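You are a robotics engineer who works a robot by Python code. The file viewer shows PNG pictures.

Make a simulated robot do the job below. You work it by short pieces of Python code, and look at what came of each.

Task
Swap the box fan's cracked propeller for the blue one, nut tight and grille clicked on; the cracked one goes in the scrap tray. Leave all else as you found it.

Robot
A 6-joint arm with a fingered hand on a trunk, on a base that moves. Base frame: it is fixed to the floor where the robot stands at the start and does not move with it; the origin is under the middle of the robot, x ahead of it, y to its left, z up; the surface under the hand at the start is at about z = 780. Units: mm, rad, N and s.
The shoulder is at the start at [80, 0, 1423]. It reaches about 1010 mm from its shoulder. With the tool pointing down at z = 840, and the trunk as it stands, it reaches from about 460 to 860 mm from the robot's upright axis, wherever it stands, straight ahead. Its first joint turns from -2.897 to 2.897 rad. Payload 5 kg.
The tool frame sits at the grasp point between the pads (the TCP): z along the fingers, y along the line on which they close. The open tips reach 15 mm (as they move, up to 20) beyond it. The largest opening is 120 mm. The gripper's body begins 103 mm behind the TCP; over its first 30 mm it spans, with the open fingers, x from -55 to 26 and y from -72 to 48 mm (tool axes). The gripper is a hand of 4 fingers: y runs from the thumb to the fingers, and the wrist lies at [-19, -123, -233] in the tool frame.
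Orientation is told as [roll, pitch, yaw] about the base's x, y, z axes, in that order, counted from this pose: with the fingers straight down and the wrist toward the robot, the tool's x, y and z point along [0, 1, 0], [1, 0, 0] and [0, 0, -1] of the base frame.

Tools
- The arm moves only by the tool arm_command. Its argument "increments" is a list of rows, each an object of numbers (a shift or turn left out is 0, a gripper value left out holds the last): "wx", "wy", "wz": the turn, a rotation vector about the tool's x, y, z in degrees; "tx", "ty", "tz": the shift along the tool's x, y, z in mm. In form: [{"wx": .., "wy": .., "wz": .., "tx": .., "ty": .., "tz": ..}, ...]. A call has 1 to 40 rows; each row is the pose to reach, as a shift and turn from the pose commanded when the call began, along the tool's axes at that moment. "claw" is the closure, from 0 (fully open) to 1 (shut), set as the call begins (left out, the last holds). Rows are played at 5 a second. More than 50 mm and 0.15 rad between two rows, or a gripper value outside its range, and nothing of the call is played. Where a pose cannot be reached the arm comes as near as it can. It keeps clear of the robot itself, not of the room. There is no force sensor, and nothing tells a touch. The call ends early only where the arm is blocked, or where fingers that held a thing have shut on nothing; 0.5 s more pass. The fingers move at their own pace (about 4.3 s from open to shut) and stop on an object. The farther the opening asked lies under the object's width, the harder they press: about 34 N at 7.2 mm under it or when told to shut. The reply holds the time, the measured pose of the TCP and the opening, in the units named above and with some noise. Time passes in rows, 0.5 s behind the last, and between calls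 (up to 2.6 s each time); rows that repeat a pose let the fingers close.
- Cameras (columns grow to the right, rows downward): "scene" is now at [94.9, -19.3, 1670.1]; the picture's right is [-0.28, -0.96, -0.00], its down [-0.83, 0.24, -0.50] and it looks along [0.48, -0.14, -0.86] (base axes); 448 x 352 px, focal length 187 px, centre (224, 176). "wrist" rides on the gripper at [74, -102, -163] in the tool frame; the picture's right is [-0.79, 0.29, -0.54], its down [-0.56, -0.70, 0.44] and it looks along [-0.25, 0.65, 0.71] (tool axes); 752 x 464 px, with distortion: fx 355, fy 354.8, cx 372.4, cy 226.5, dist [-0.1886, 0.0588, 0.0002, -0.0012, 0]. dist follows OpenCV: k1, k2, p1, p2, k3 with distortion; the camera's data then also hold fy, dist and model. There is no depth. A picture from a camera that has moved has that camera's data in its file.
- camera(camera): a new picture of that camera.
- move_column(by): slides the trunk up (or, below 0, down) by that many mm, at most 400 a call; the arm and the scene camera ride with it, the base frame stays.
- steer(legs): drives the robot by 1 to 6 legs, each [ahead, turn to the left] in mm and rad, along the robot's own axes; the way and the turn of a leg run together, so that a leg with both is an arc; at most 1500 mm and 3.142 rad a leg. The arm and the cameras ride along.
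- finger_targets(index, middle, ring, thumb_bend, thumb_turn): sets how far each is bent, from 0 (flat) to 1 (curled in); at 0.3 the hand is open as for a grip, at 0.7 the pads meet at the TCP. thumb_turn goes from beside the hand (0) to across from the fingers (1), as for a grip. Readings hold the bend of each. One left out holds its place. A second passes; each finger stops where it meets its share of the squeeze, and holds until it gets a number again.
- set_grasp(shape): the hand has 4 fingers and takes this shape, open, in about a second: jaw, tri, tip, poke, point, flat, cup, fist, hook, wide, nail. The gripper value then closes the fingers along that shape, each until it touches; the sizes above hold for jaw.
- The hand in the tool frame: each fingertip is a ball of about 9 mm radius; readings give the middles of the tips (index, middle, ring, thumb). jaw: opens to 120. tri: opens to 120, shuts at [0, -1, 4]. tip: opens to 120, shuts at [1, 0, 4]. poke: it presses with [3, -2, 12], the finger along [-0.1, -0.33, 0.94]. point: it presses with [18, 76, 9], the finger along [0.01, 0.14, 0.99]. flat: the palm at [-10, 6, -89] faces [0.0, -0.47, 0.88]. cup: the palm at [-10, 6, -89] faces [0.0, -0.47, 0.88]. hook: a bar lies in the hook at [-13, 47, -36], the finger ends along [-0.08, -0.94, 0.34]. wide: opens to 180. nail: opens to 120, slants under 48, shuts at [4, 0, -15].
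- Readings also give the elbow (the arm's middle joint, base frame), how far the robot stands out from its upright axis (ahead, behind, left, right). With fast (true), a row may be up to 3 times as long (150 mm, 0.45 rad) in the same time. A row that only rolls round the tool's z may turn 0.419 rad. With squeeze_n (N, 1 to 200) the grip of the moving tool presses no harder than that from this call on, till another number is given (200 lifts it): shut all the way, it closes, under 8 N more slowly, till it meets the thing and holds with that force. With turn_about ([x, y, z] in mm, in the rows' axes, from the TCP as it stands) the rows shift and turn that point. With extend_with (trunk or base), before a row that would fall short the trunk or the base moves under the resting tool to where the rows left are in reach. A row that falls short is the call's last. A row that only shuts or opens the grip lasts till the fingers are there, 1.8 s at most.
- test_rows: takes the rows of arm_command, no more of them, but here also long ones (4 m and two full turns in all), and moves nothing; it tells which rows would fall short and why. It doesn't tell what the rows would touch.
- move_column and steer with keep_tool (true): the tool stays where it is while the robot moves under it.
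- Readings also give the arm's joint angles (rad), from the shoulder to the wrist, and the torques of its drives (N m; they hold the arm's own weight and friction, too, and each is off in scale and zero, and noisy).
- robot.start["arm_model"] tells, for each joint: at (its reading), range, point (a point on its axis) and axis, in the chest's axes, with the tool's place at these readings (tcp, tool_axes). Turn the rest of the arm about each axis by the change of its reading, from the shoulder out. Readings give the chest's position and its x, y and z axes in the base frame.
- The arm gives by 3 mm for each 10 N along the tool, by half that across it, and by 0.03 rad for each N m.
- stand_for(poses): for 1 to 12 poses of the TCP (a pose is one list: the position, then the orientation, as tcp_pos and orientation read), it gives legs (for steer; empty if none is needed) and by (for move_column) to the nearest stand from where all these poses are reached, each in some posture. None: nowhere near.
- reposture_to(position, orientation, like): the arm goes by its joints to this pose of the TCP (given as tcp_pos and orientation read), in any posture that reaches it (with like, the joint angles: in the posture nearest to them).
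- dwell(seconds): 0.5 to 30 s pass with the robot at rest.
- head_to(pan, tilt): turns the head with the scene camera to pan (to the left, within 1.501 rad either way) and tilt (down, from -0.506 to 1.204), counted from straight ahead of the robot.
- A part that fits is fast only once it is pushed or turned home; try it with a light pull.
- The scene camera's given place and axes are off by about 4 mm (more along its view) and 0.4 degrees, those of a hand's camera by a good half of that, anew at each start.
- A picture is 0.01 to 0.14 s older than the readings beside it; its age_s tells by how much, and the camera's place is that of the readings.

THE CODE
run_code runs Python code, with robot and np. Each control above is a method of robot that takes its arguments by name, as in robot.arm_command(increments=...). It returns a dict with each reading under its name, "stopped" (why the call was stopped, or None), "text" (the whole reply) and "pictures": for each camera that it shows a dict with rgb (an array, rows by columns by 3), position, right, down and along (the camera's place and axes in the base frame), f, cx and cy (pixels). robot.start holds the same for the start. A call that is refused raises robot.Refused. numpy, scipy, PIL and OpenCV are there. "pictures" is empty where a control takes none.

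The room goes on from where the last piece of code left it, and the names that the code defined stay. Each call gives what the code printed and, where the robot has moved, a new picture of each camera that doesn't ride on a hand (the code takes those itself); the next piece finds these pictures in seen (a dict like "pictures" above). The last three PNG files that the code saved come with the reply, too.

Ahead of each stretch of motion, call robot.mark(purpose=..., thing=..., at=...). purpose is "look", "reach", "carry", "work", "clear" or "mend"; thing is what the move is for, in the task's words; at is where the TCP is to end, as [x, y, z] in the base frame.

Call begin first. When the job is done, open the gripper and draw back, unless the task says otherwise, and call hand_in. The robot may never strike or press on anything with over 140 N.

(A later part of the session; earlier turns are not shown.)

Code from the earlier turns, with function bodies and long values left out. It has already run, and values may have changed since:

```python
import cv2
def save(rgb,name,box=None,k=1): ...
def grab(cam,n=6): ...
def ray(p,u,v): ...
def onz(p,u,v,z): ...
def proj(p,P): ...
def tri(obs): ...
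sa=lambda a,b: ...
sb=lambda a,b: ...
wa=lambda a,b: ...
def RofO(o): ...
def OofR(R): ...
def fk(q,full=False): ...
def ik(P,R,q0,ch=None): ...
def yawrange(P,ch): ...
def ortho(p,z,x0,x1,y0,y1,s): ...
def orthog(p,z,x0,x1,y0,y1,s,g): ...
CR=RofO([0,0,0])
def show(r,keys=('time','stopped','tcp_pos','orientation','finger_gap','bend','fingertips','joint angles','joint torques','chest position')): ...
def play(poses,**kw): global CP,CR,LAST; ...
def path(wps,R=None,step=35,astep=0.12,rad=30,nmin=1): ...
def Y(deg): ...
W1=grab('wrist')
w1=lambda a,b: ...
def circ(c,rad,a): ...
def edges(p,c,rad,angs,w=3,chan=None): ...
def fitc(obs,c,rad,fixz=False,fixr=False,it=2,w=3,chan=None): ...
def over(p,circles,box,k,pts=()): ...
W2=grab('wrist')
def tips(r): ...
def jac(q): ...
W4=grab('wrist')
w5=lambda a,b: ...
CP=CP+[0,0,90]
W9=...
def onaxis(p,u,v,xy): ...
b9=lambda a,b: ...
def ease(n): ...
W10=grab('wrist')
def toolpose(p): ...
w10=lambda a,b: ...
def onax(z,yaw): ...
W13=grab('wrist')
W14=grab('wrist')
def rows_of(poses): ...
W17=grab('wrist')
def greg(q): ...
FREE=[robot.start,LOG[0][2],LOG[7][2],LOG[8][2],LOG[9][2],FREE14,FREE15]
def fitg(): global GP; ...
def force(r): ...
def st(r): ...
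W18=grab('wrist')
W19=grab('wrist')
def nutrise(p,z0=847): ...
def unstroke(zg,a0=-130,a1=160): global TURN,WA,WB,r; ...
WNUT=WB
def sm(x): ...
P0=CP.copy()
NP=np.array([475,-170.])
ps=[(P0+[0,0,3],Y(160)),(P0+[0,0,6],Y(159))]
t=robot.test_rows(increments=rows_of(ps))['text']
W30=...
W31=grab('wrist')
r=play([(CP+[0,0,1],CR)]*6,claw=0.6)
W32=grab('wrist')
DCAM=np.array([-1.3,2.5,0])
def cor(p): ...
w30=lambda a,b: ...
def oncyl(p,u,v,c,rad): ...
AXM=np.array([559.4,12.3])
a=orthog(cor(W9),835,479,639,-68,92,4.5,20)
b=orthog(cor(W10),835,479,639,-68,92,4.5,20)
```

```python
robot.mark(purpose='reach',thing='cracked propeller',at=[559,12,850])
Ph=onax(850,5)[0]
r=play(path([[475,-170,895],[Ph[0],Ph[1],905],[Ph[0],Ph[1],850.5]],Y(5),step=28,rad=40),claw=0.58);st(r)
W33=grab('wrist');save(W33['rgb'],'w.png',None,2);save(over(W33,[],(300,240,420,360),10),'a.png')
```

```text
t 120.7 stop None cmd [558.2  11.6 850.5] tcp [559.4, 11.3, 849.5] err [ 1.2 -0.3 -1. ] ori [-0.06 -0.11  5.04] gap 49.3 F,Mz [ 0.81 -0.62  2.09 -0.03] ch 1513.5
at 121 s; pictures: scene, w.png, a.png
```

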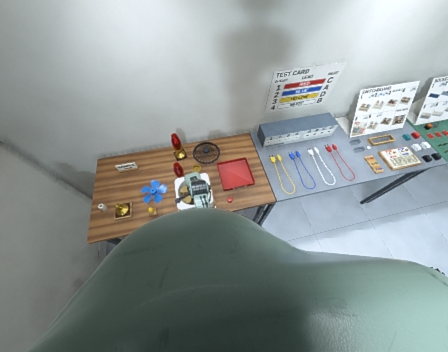

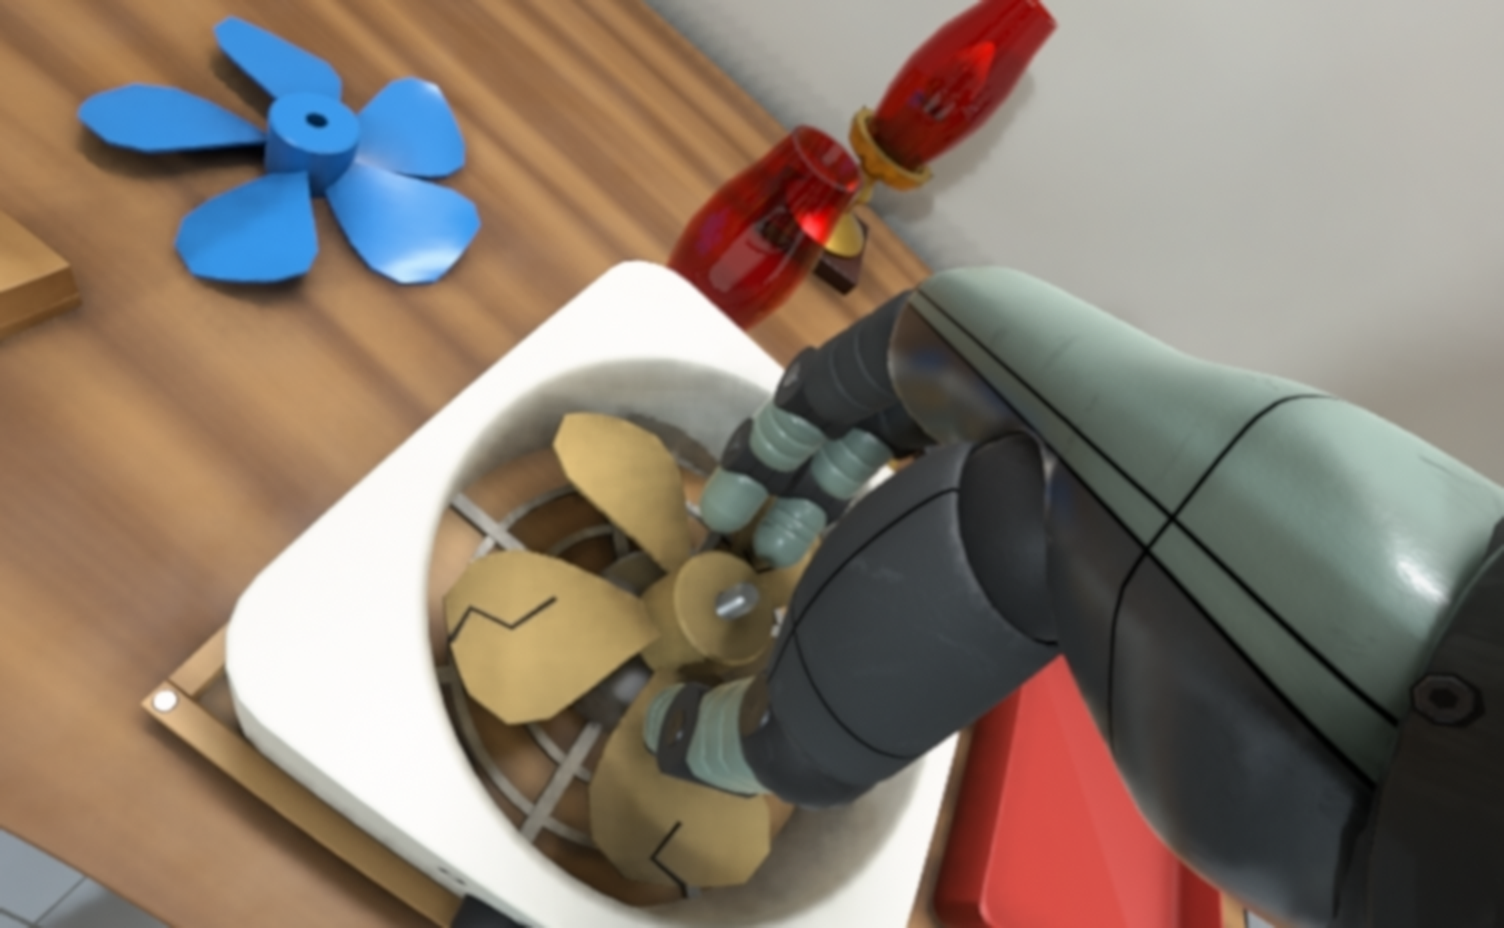

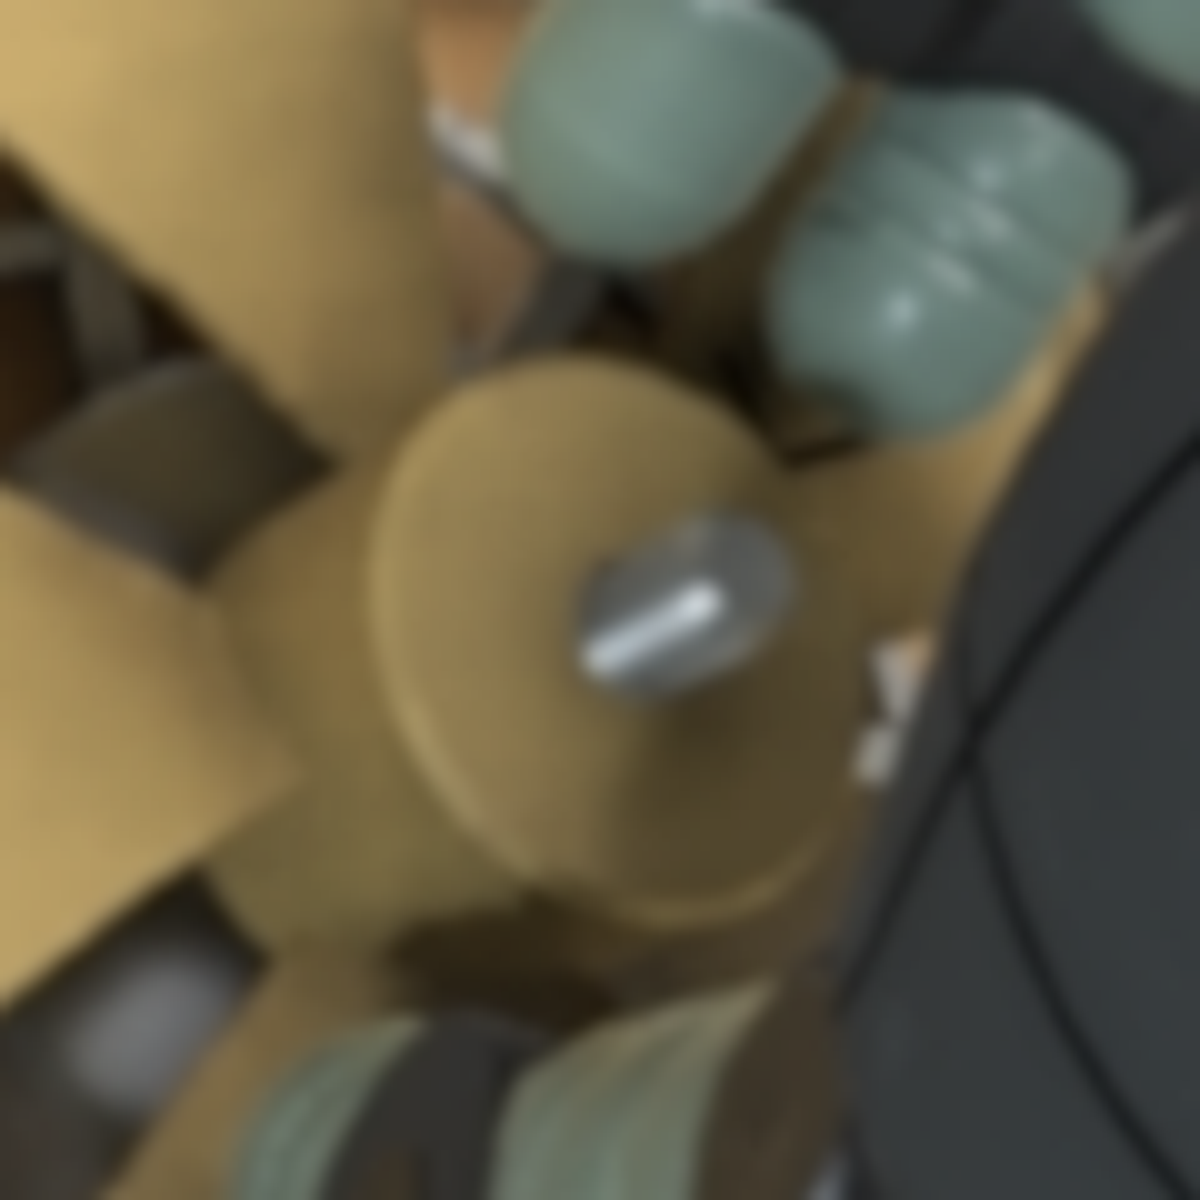

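```python
a=orthog(cor(W33),834,479,639,-68,92,4.5,20);b=orthog(cor(WNUT),834,479,639,-68,92,4.5,20)
for T in tips(r)[[0,1,3]]: cv2.circle(a,(int((92-T[1])*4.5),int((639-T[0])*4.5)),40,(255,0,255),1)
save(np.hstack([a,b]),'a.png')
print(fitc([(cor(W33),np.arange(-20,250,4))],[559.4,12.3,845.6],17,fixz=True,it=3))
print(onaxis(cor(W33),300+735/10-.5,240+575/10-.5,AXM),onaxis(cor(W33),300+640/10-.5,240+630/10-.5,AXM))
```

```text
(array([559.67,  12.17, 845.6 ,  17.02]), np.float64(0.16), 68)
[559.48  12.44 857.1 ] [559.4   12.31 846.96]
at 121 s; pictures: a.png
```

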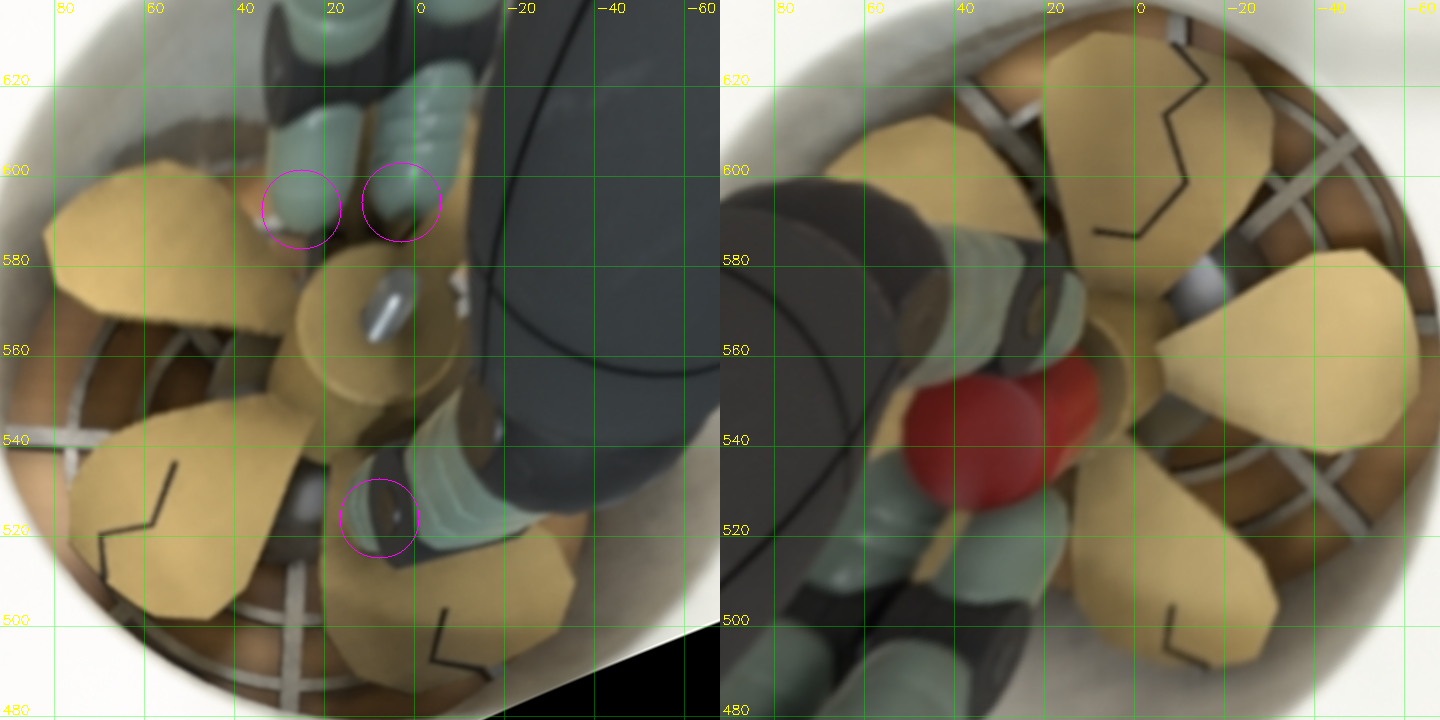

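```python
r=play([(np.array([558.3,11.7,851]),Y(5))]*6,claw=1.0,squeeze_n=20);st(r);print(r['fingertips'])
W34=grab('wrist');R34=r
print(fitc([(cor(W34),np.arange(-20,150,4))],[559.4,12.3,845.6],17,fixz=True,it=3))
if 20<r['finger_gap']<33:
    robot.mark(purpose='carry',thing='cracked propeller',at=[632,-245,808])
    r=play([(np.array([558.3,11.7,z]),Y(5)) for z in (853,857,862,868,875,882,890,897,902)]);st(r);print(r['fingertips'])
W35=grab('wrist');save(W35['rgb'],'w.png',None,2)
save(np.hstack([over(W34,[],(300,240,420,360),6),over(W35,[],(300,240,420,360),6)]),'a.png')
```

```text
t 123.5 stop None cmd [558.3  11.7 851. ] tcp [557.8, 11.8, 849.9] err [-0.5  0.1 -1.1] ori [-0.06 -0.11  4.93] gap 24.8 F,Mz [-0.13  0.03  1.12  0.04] ch 1513.4
[[11.5, 20.6, 4.0], [-12.0, 21.2, 4.3], [-33.2, -5.3, -77.9], [-0.3, -22.9, 3.1]]
(array([558.12,  13.93, 845.6 ,  16.93]), np.float64(0.11), 43)
t 125.7 stop None cmd [558.3  11.7 902. ] tcp [559.4, 12.3, 902.5] err [1.1 0.6 0.5] ori [-0.06  0.    4.93] gap 24.6 F,Mz [ 0.46 -0.07 -0.68 -0.01] ch 1513.4
[[11.5, 20.6, 4.0], [-12.0, 21.2, 4.3], [-33.2, -5.3, -77.9], [0.0, -21.9, 3.2]]
at 126 s; pictures: scene, w.png, a.png
```

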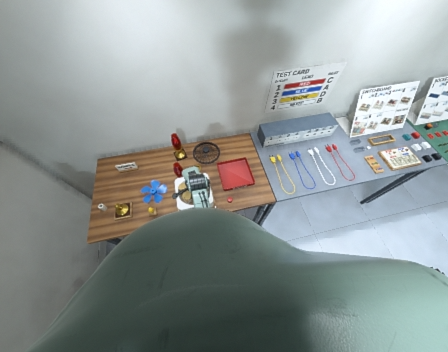

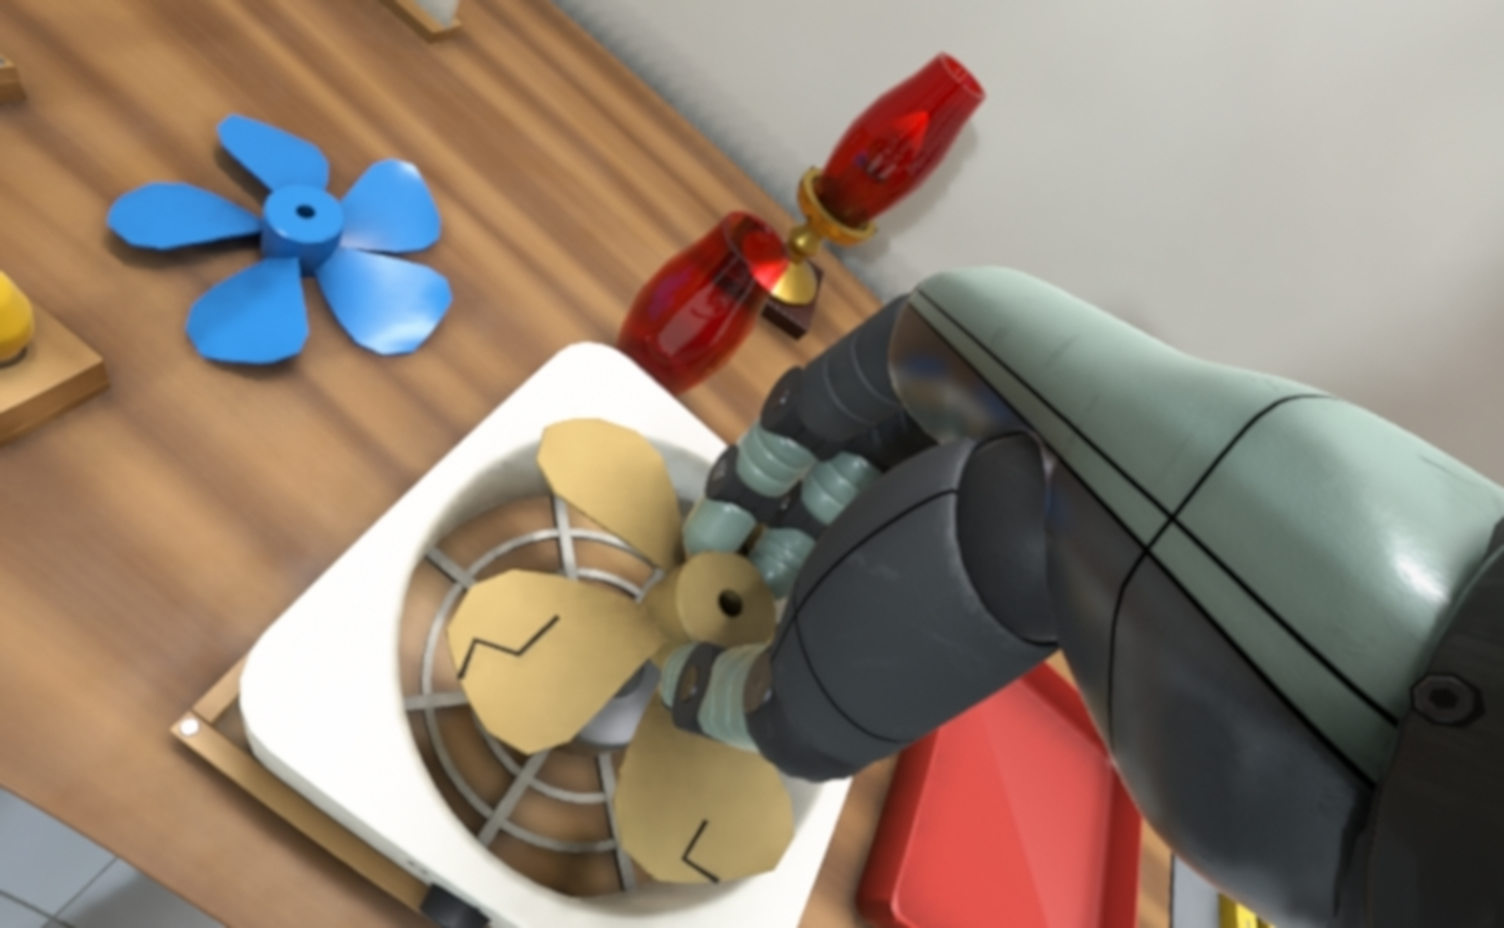

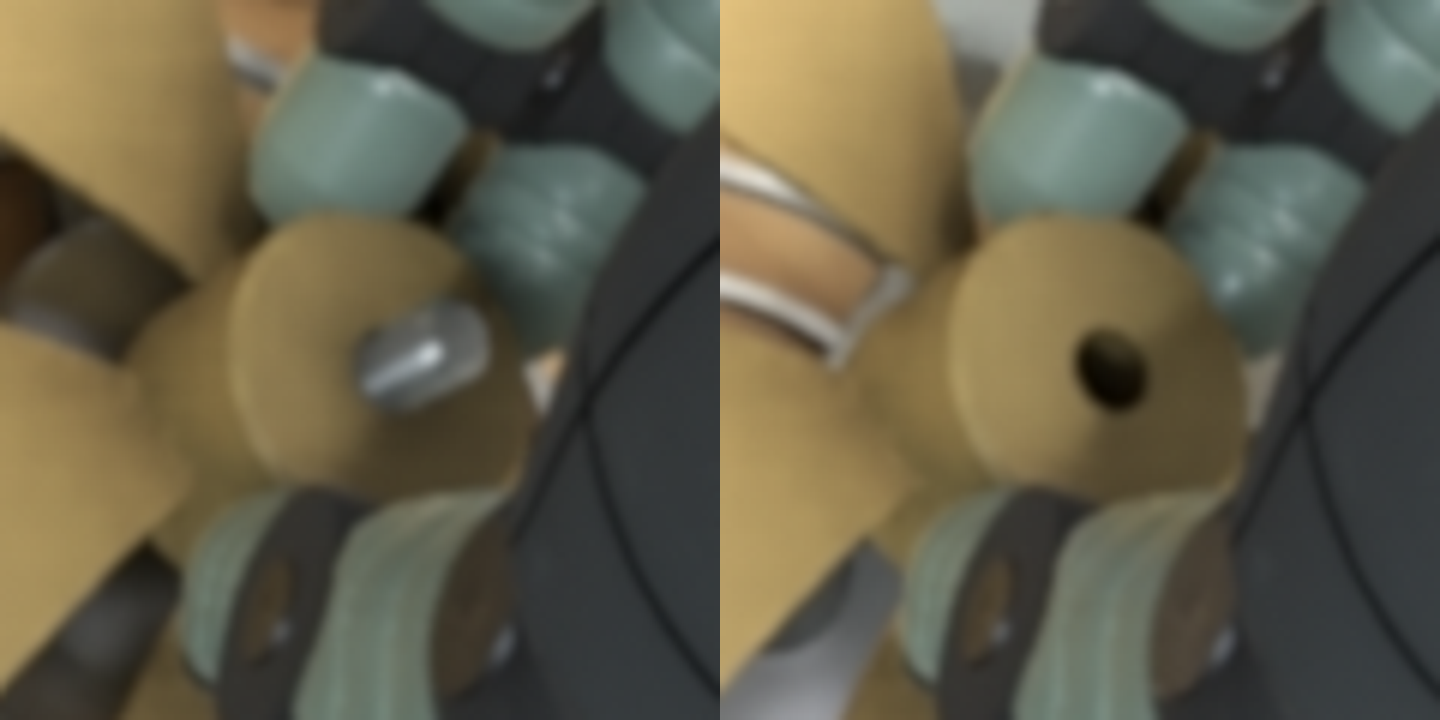

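```python
r=play(path([[628,-248,905],[628,-248,816]],Y(-15),step=28,rad=45)+[(np.array([628,-248,z]),Y(-15)) for z in (811,808)]);st(r)
for k in range(3):
    if force(r)[2]>1.2:break
    r=play([(CP-[0,0,2.5],CR)]);st(r)
W36=grab('wrist');save(W36['rgb'],'a.png',None,1.5)
if force(r)[2]>1.2 and r['tcp_pos'][2]<814:
    robot.mark(purpose='clear',thing='cracked propeller',at=[628,-248,900])
    r=play([(CP+[0,0,1.5],CR)]*5,claw=0.58);st(r)
    W37=grab('wrist');save(W37['rgb'],'w.png',None,1.5)
```

```text
t 129.4 stop None cmd [ 628. -248.  808.] tcp [628.3, -248.6, 808.9] err [ 0.3 -0.6  0.9] ori [  0.     0.   -15.13] gap 25.8 F,Mz [-0.75  0.7   5.26  0.07] ch 1513.5
t 130.9 stop None cmd [ 628.  -248.   809.5] tcp [627.7, -247.5, 808.5] err [-0.3  0.5 -1. ] ori [  0.    -0.11 -15.01] gap 54.5 F,Mz [-0.37  0.01  1.62 -0.05] ch 1513.4
at 131 s; pictures: scene, a.png, w.png
```

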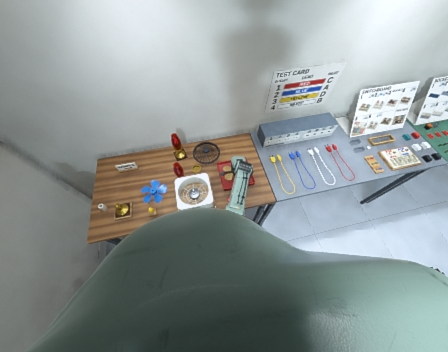

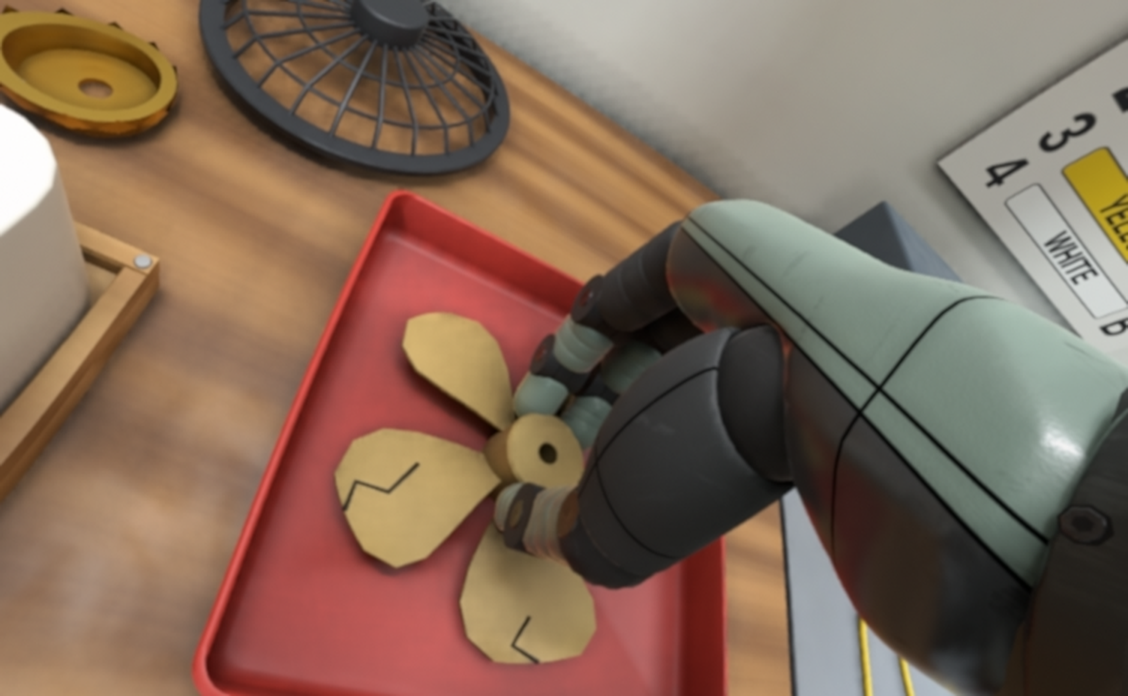

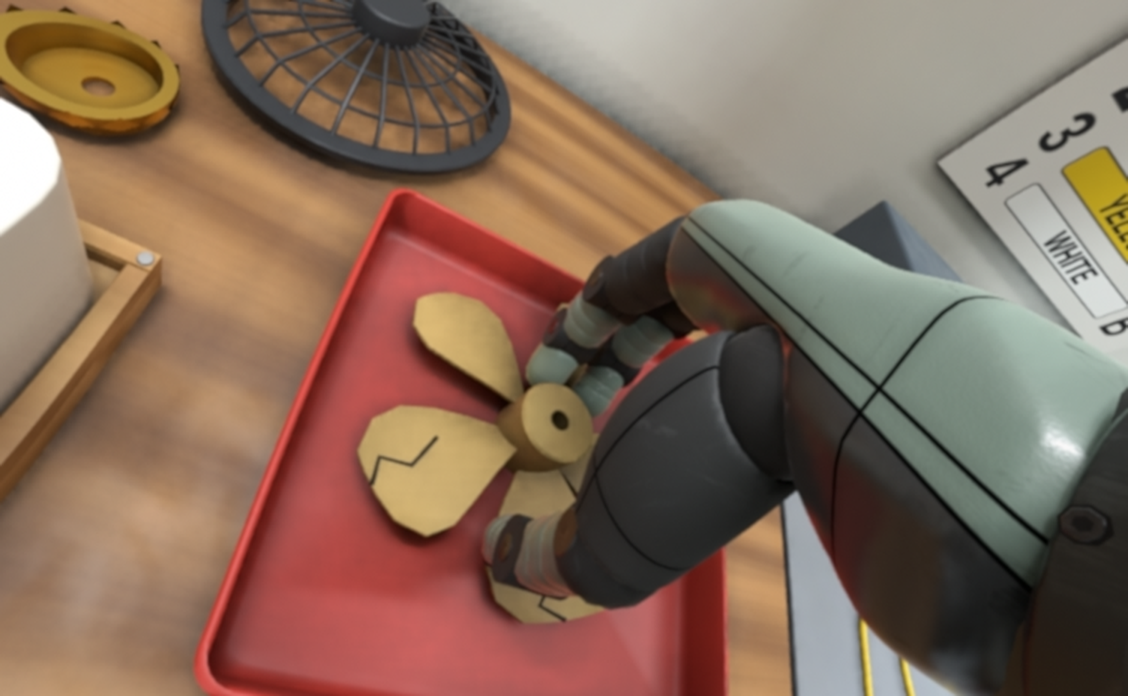

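```python
robot.mark(purpose='reach',thing='blue propeller',at=[646,236,806])
r=play(path([[628,-248,915],[605,0,925],[645,236,905],[645,236,828]],Y(5),step=34,rad=45),claw=0.6);st(r)
W38=grab('wrist');save(W38['rgb'],'w.png',None,1.5)
S38=grab('scene');save(S38['rgb'],'a.png',(130,130,270,230),9)
hb=fitc([(cor(W38),np.arange(-130,60,4))],[646.5,237,800],17,fixz=True,it=4);print(hb)
save(np.hstack([orthog(cor(W38),790,566,726,156,316,4.5,20),over(cor(W38),[hb[0]],(290,250,410,370),6)]),'b.png')
```

```text
t 135.6 stop None cmd [645. 236. 828.] tcp [645.7, 237.8, 827.2] err [ 0.7  1.8 -0.8] ori [-0.06  0.    4.81] gap 47.8 F,Mz [-0.49 -0.5   0.79 -0.03] ch 1513.4
(array([646.11, 234.41, 800.  ,  17.05]), np.float64(0.14), 44)
at 136 s; pictures: scene, w.png, a.png, b.png
```

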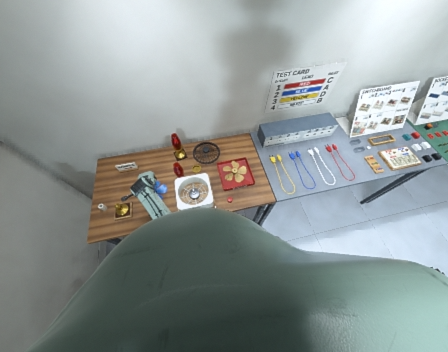

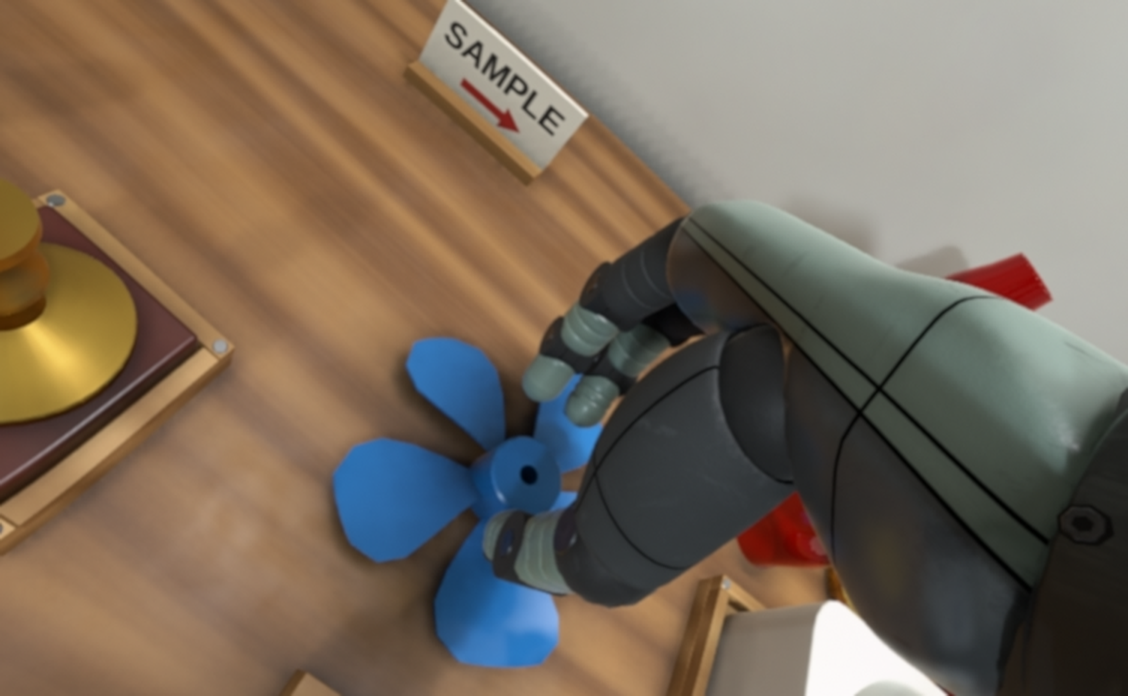

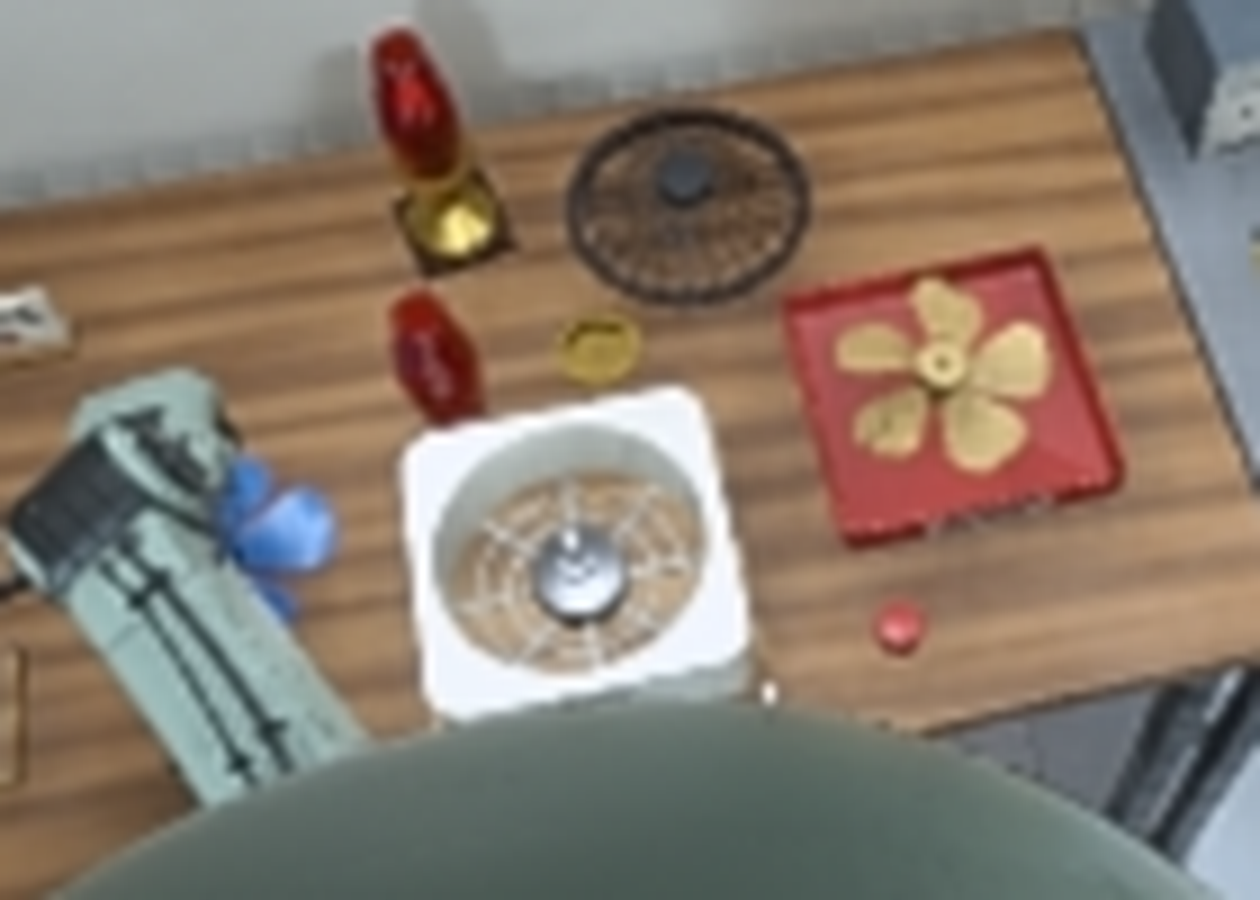

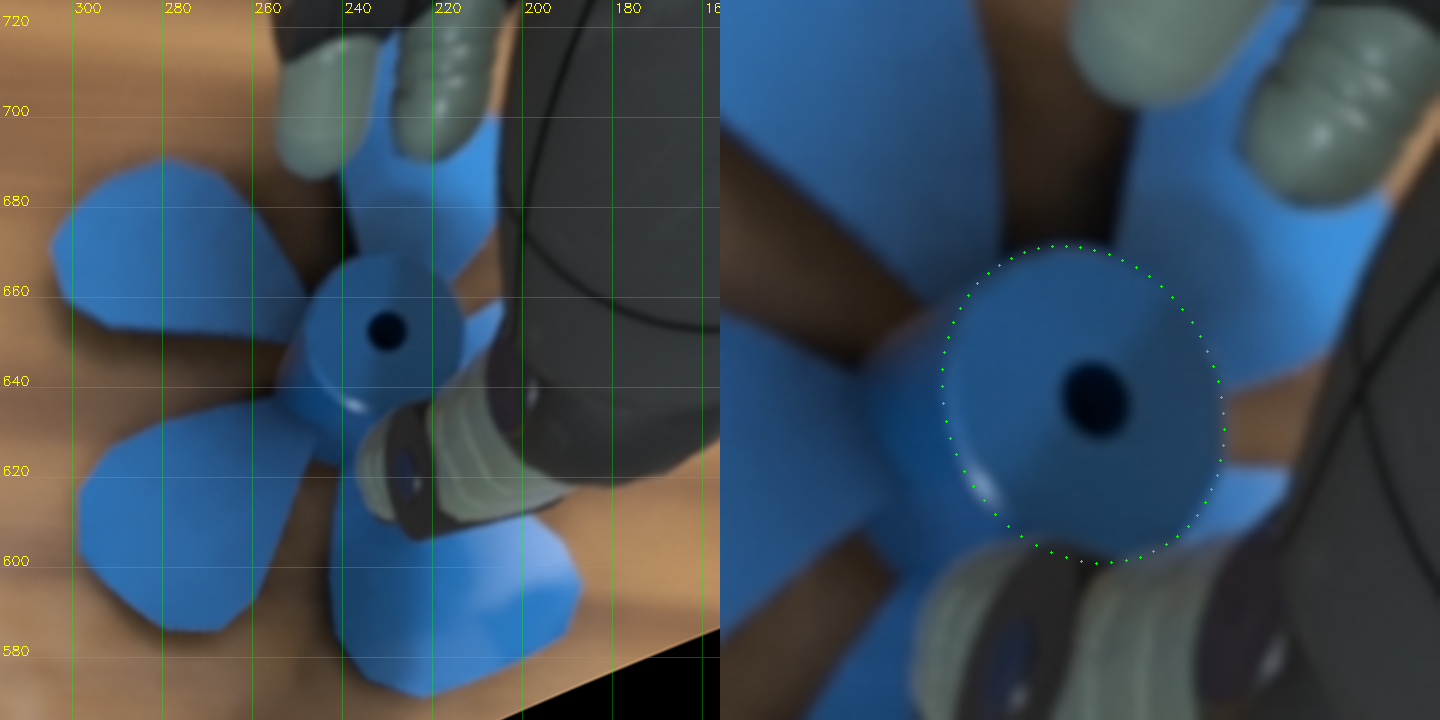

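```python
hj=fitc([(cor(W38),np.arange(-130,60,4))]+[(cor(p),np.arange(-30,150,8)) for p in (W1,W2,W35,W33,W17)],[646.5,235.5,799],17,it=4);print(hj)
def intool(p,X): P_,R_=toolpose(p);return R_.T@(np.array(X)-P_)
print(intool(W34,[558.12,13.93,845.6]),toolpose(W34)[0],toolpose(W38)[0])
hb=fitc([(cor(W38),np.arange(-130,60,4))],[646.5,235,799.5],17,fixz=True,it=4)[0]
d=hb[:2]-toolpose(W38)[0][:2];print(d)
Pb=np.r_[CP[:2]+d-[1.0,0.3],805.5];print(Pb)
r=play(path([Pb],Y(-2),step=6));st(r)
W39=grab('wrist')
hb=fitc([(cor(W39),np.arange(-130,60,4))],[646.5,235,799.5],17,fixz=True,it=4)[0];print(hb,intool(W39,hb[:3]))
save(np.hstack([over(W33,[],(300,240,420,360),6),over(W39,[],(300,240,420,360),6)]),'a.png')
```

```text
(array([644.82, 235.28, 802.34,  16.87]), np.float64(0.32), 159)
[ 0.43 -0.08  4.4 ] [558.23  13.5  850.  ] [645.67 239.35 827.66]
[ 0.71 -5.11]
[644.71 230.59 805.5 ]
t 137.0 stop None cmd [644.71 230.59 805.5 ] tcp [646.1, 231.7, 807.5] err [1.39 1.11 2.  ] ori [ 0.06 -0.23 -1.83] gap 47.5 F,Mz [0.18 0.33 2.39 0.1 ] ch 1513.5
[647.77 232.95 799.5   16.95] [0.03 0.96 6.18]
at 137 s; pictures: scene, a.png
```

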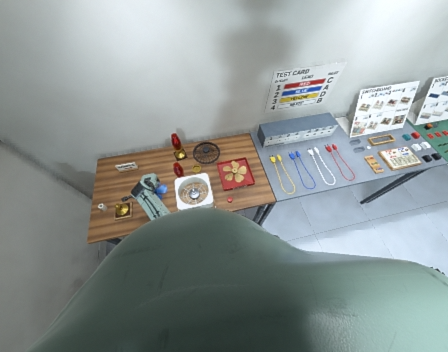

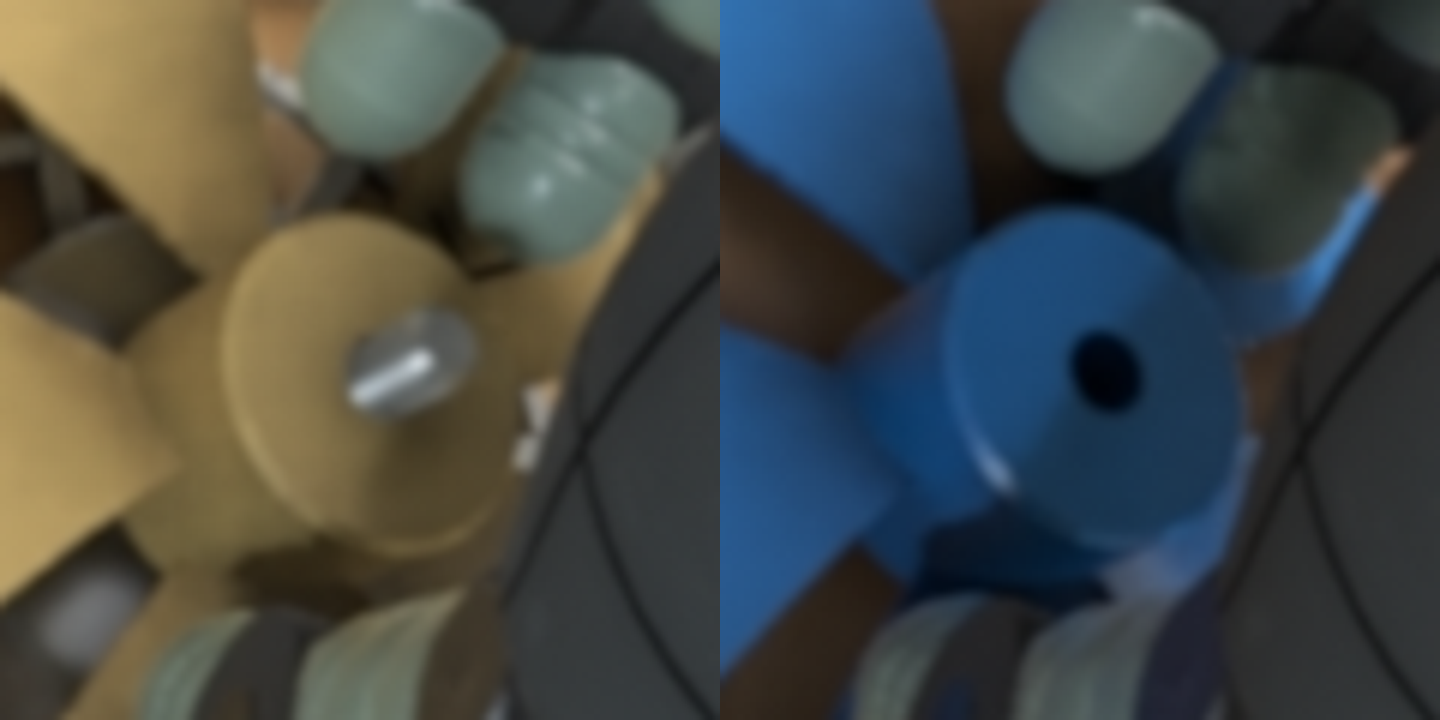

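```python
r=play([(CP+[0,.4,1.2],CR)]*6,claw=1.0,squeeze_n=20);st(r);print(r['fingertips'])
W40=grab('wrist')
if 20<r['finger_gap']<33:
    robot.mark(purpose='carry',thing='blue propeller',at=[559,12,851])
    r=play(path([[CP[0],CP[1],905],[558.3,11.9,912],[558.3,11.9,892]],Y(5),step=22,rad=30));st(r);print(r['fingertips'])
W41=grab('wrist');save(W41['rgb'],'w.png',None,2)
save(np.vstack([np.hstack([over(W34,[],(210,190,420,450),3),over(W35,[],(210,190,420,450),3)]),np.hstack([over(W40,[],(210,190,420,450),3),over(W41,[],(210,190,420,450),3)])]),'a.png')
```

```text
t 138.7 stop None cmd [644.71 230.99 806.7 ] tcp [645.7, 231.5, 805.7] err [ 0.99  0.51 -1.  ] ori [ 0.06 -0.06 -1.83] gap 27.3 F,Mz [ 0.81 -0.08 -0.45  0.01] ch 1513.4
[[10.7, 22.3, 3.7], [-11.4, 18.9, 4.3], [-32.8, -7.8, -69.2], [-0.3, -24.4, 3.0]]
t 142.5 stop None cmd [558.3  11.9 892. ] tcp [558.2, 10.5, 890.0] err [-0.1 -1.4 -2. ] ori [-0.23 -0.11  4.76] gap 25.1 F,Mz [-0.06 -0.05 -0.45  0.04] ch 1513.4
[[11.4, 20.8, 4.7], [-11.8, 17.2, 4.1], [-34.2, -4.7, -78.0], [-0.4, -23.2, 3.4]]
at 142 s; pictures: scene, w.png, a.png
```

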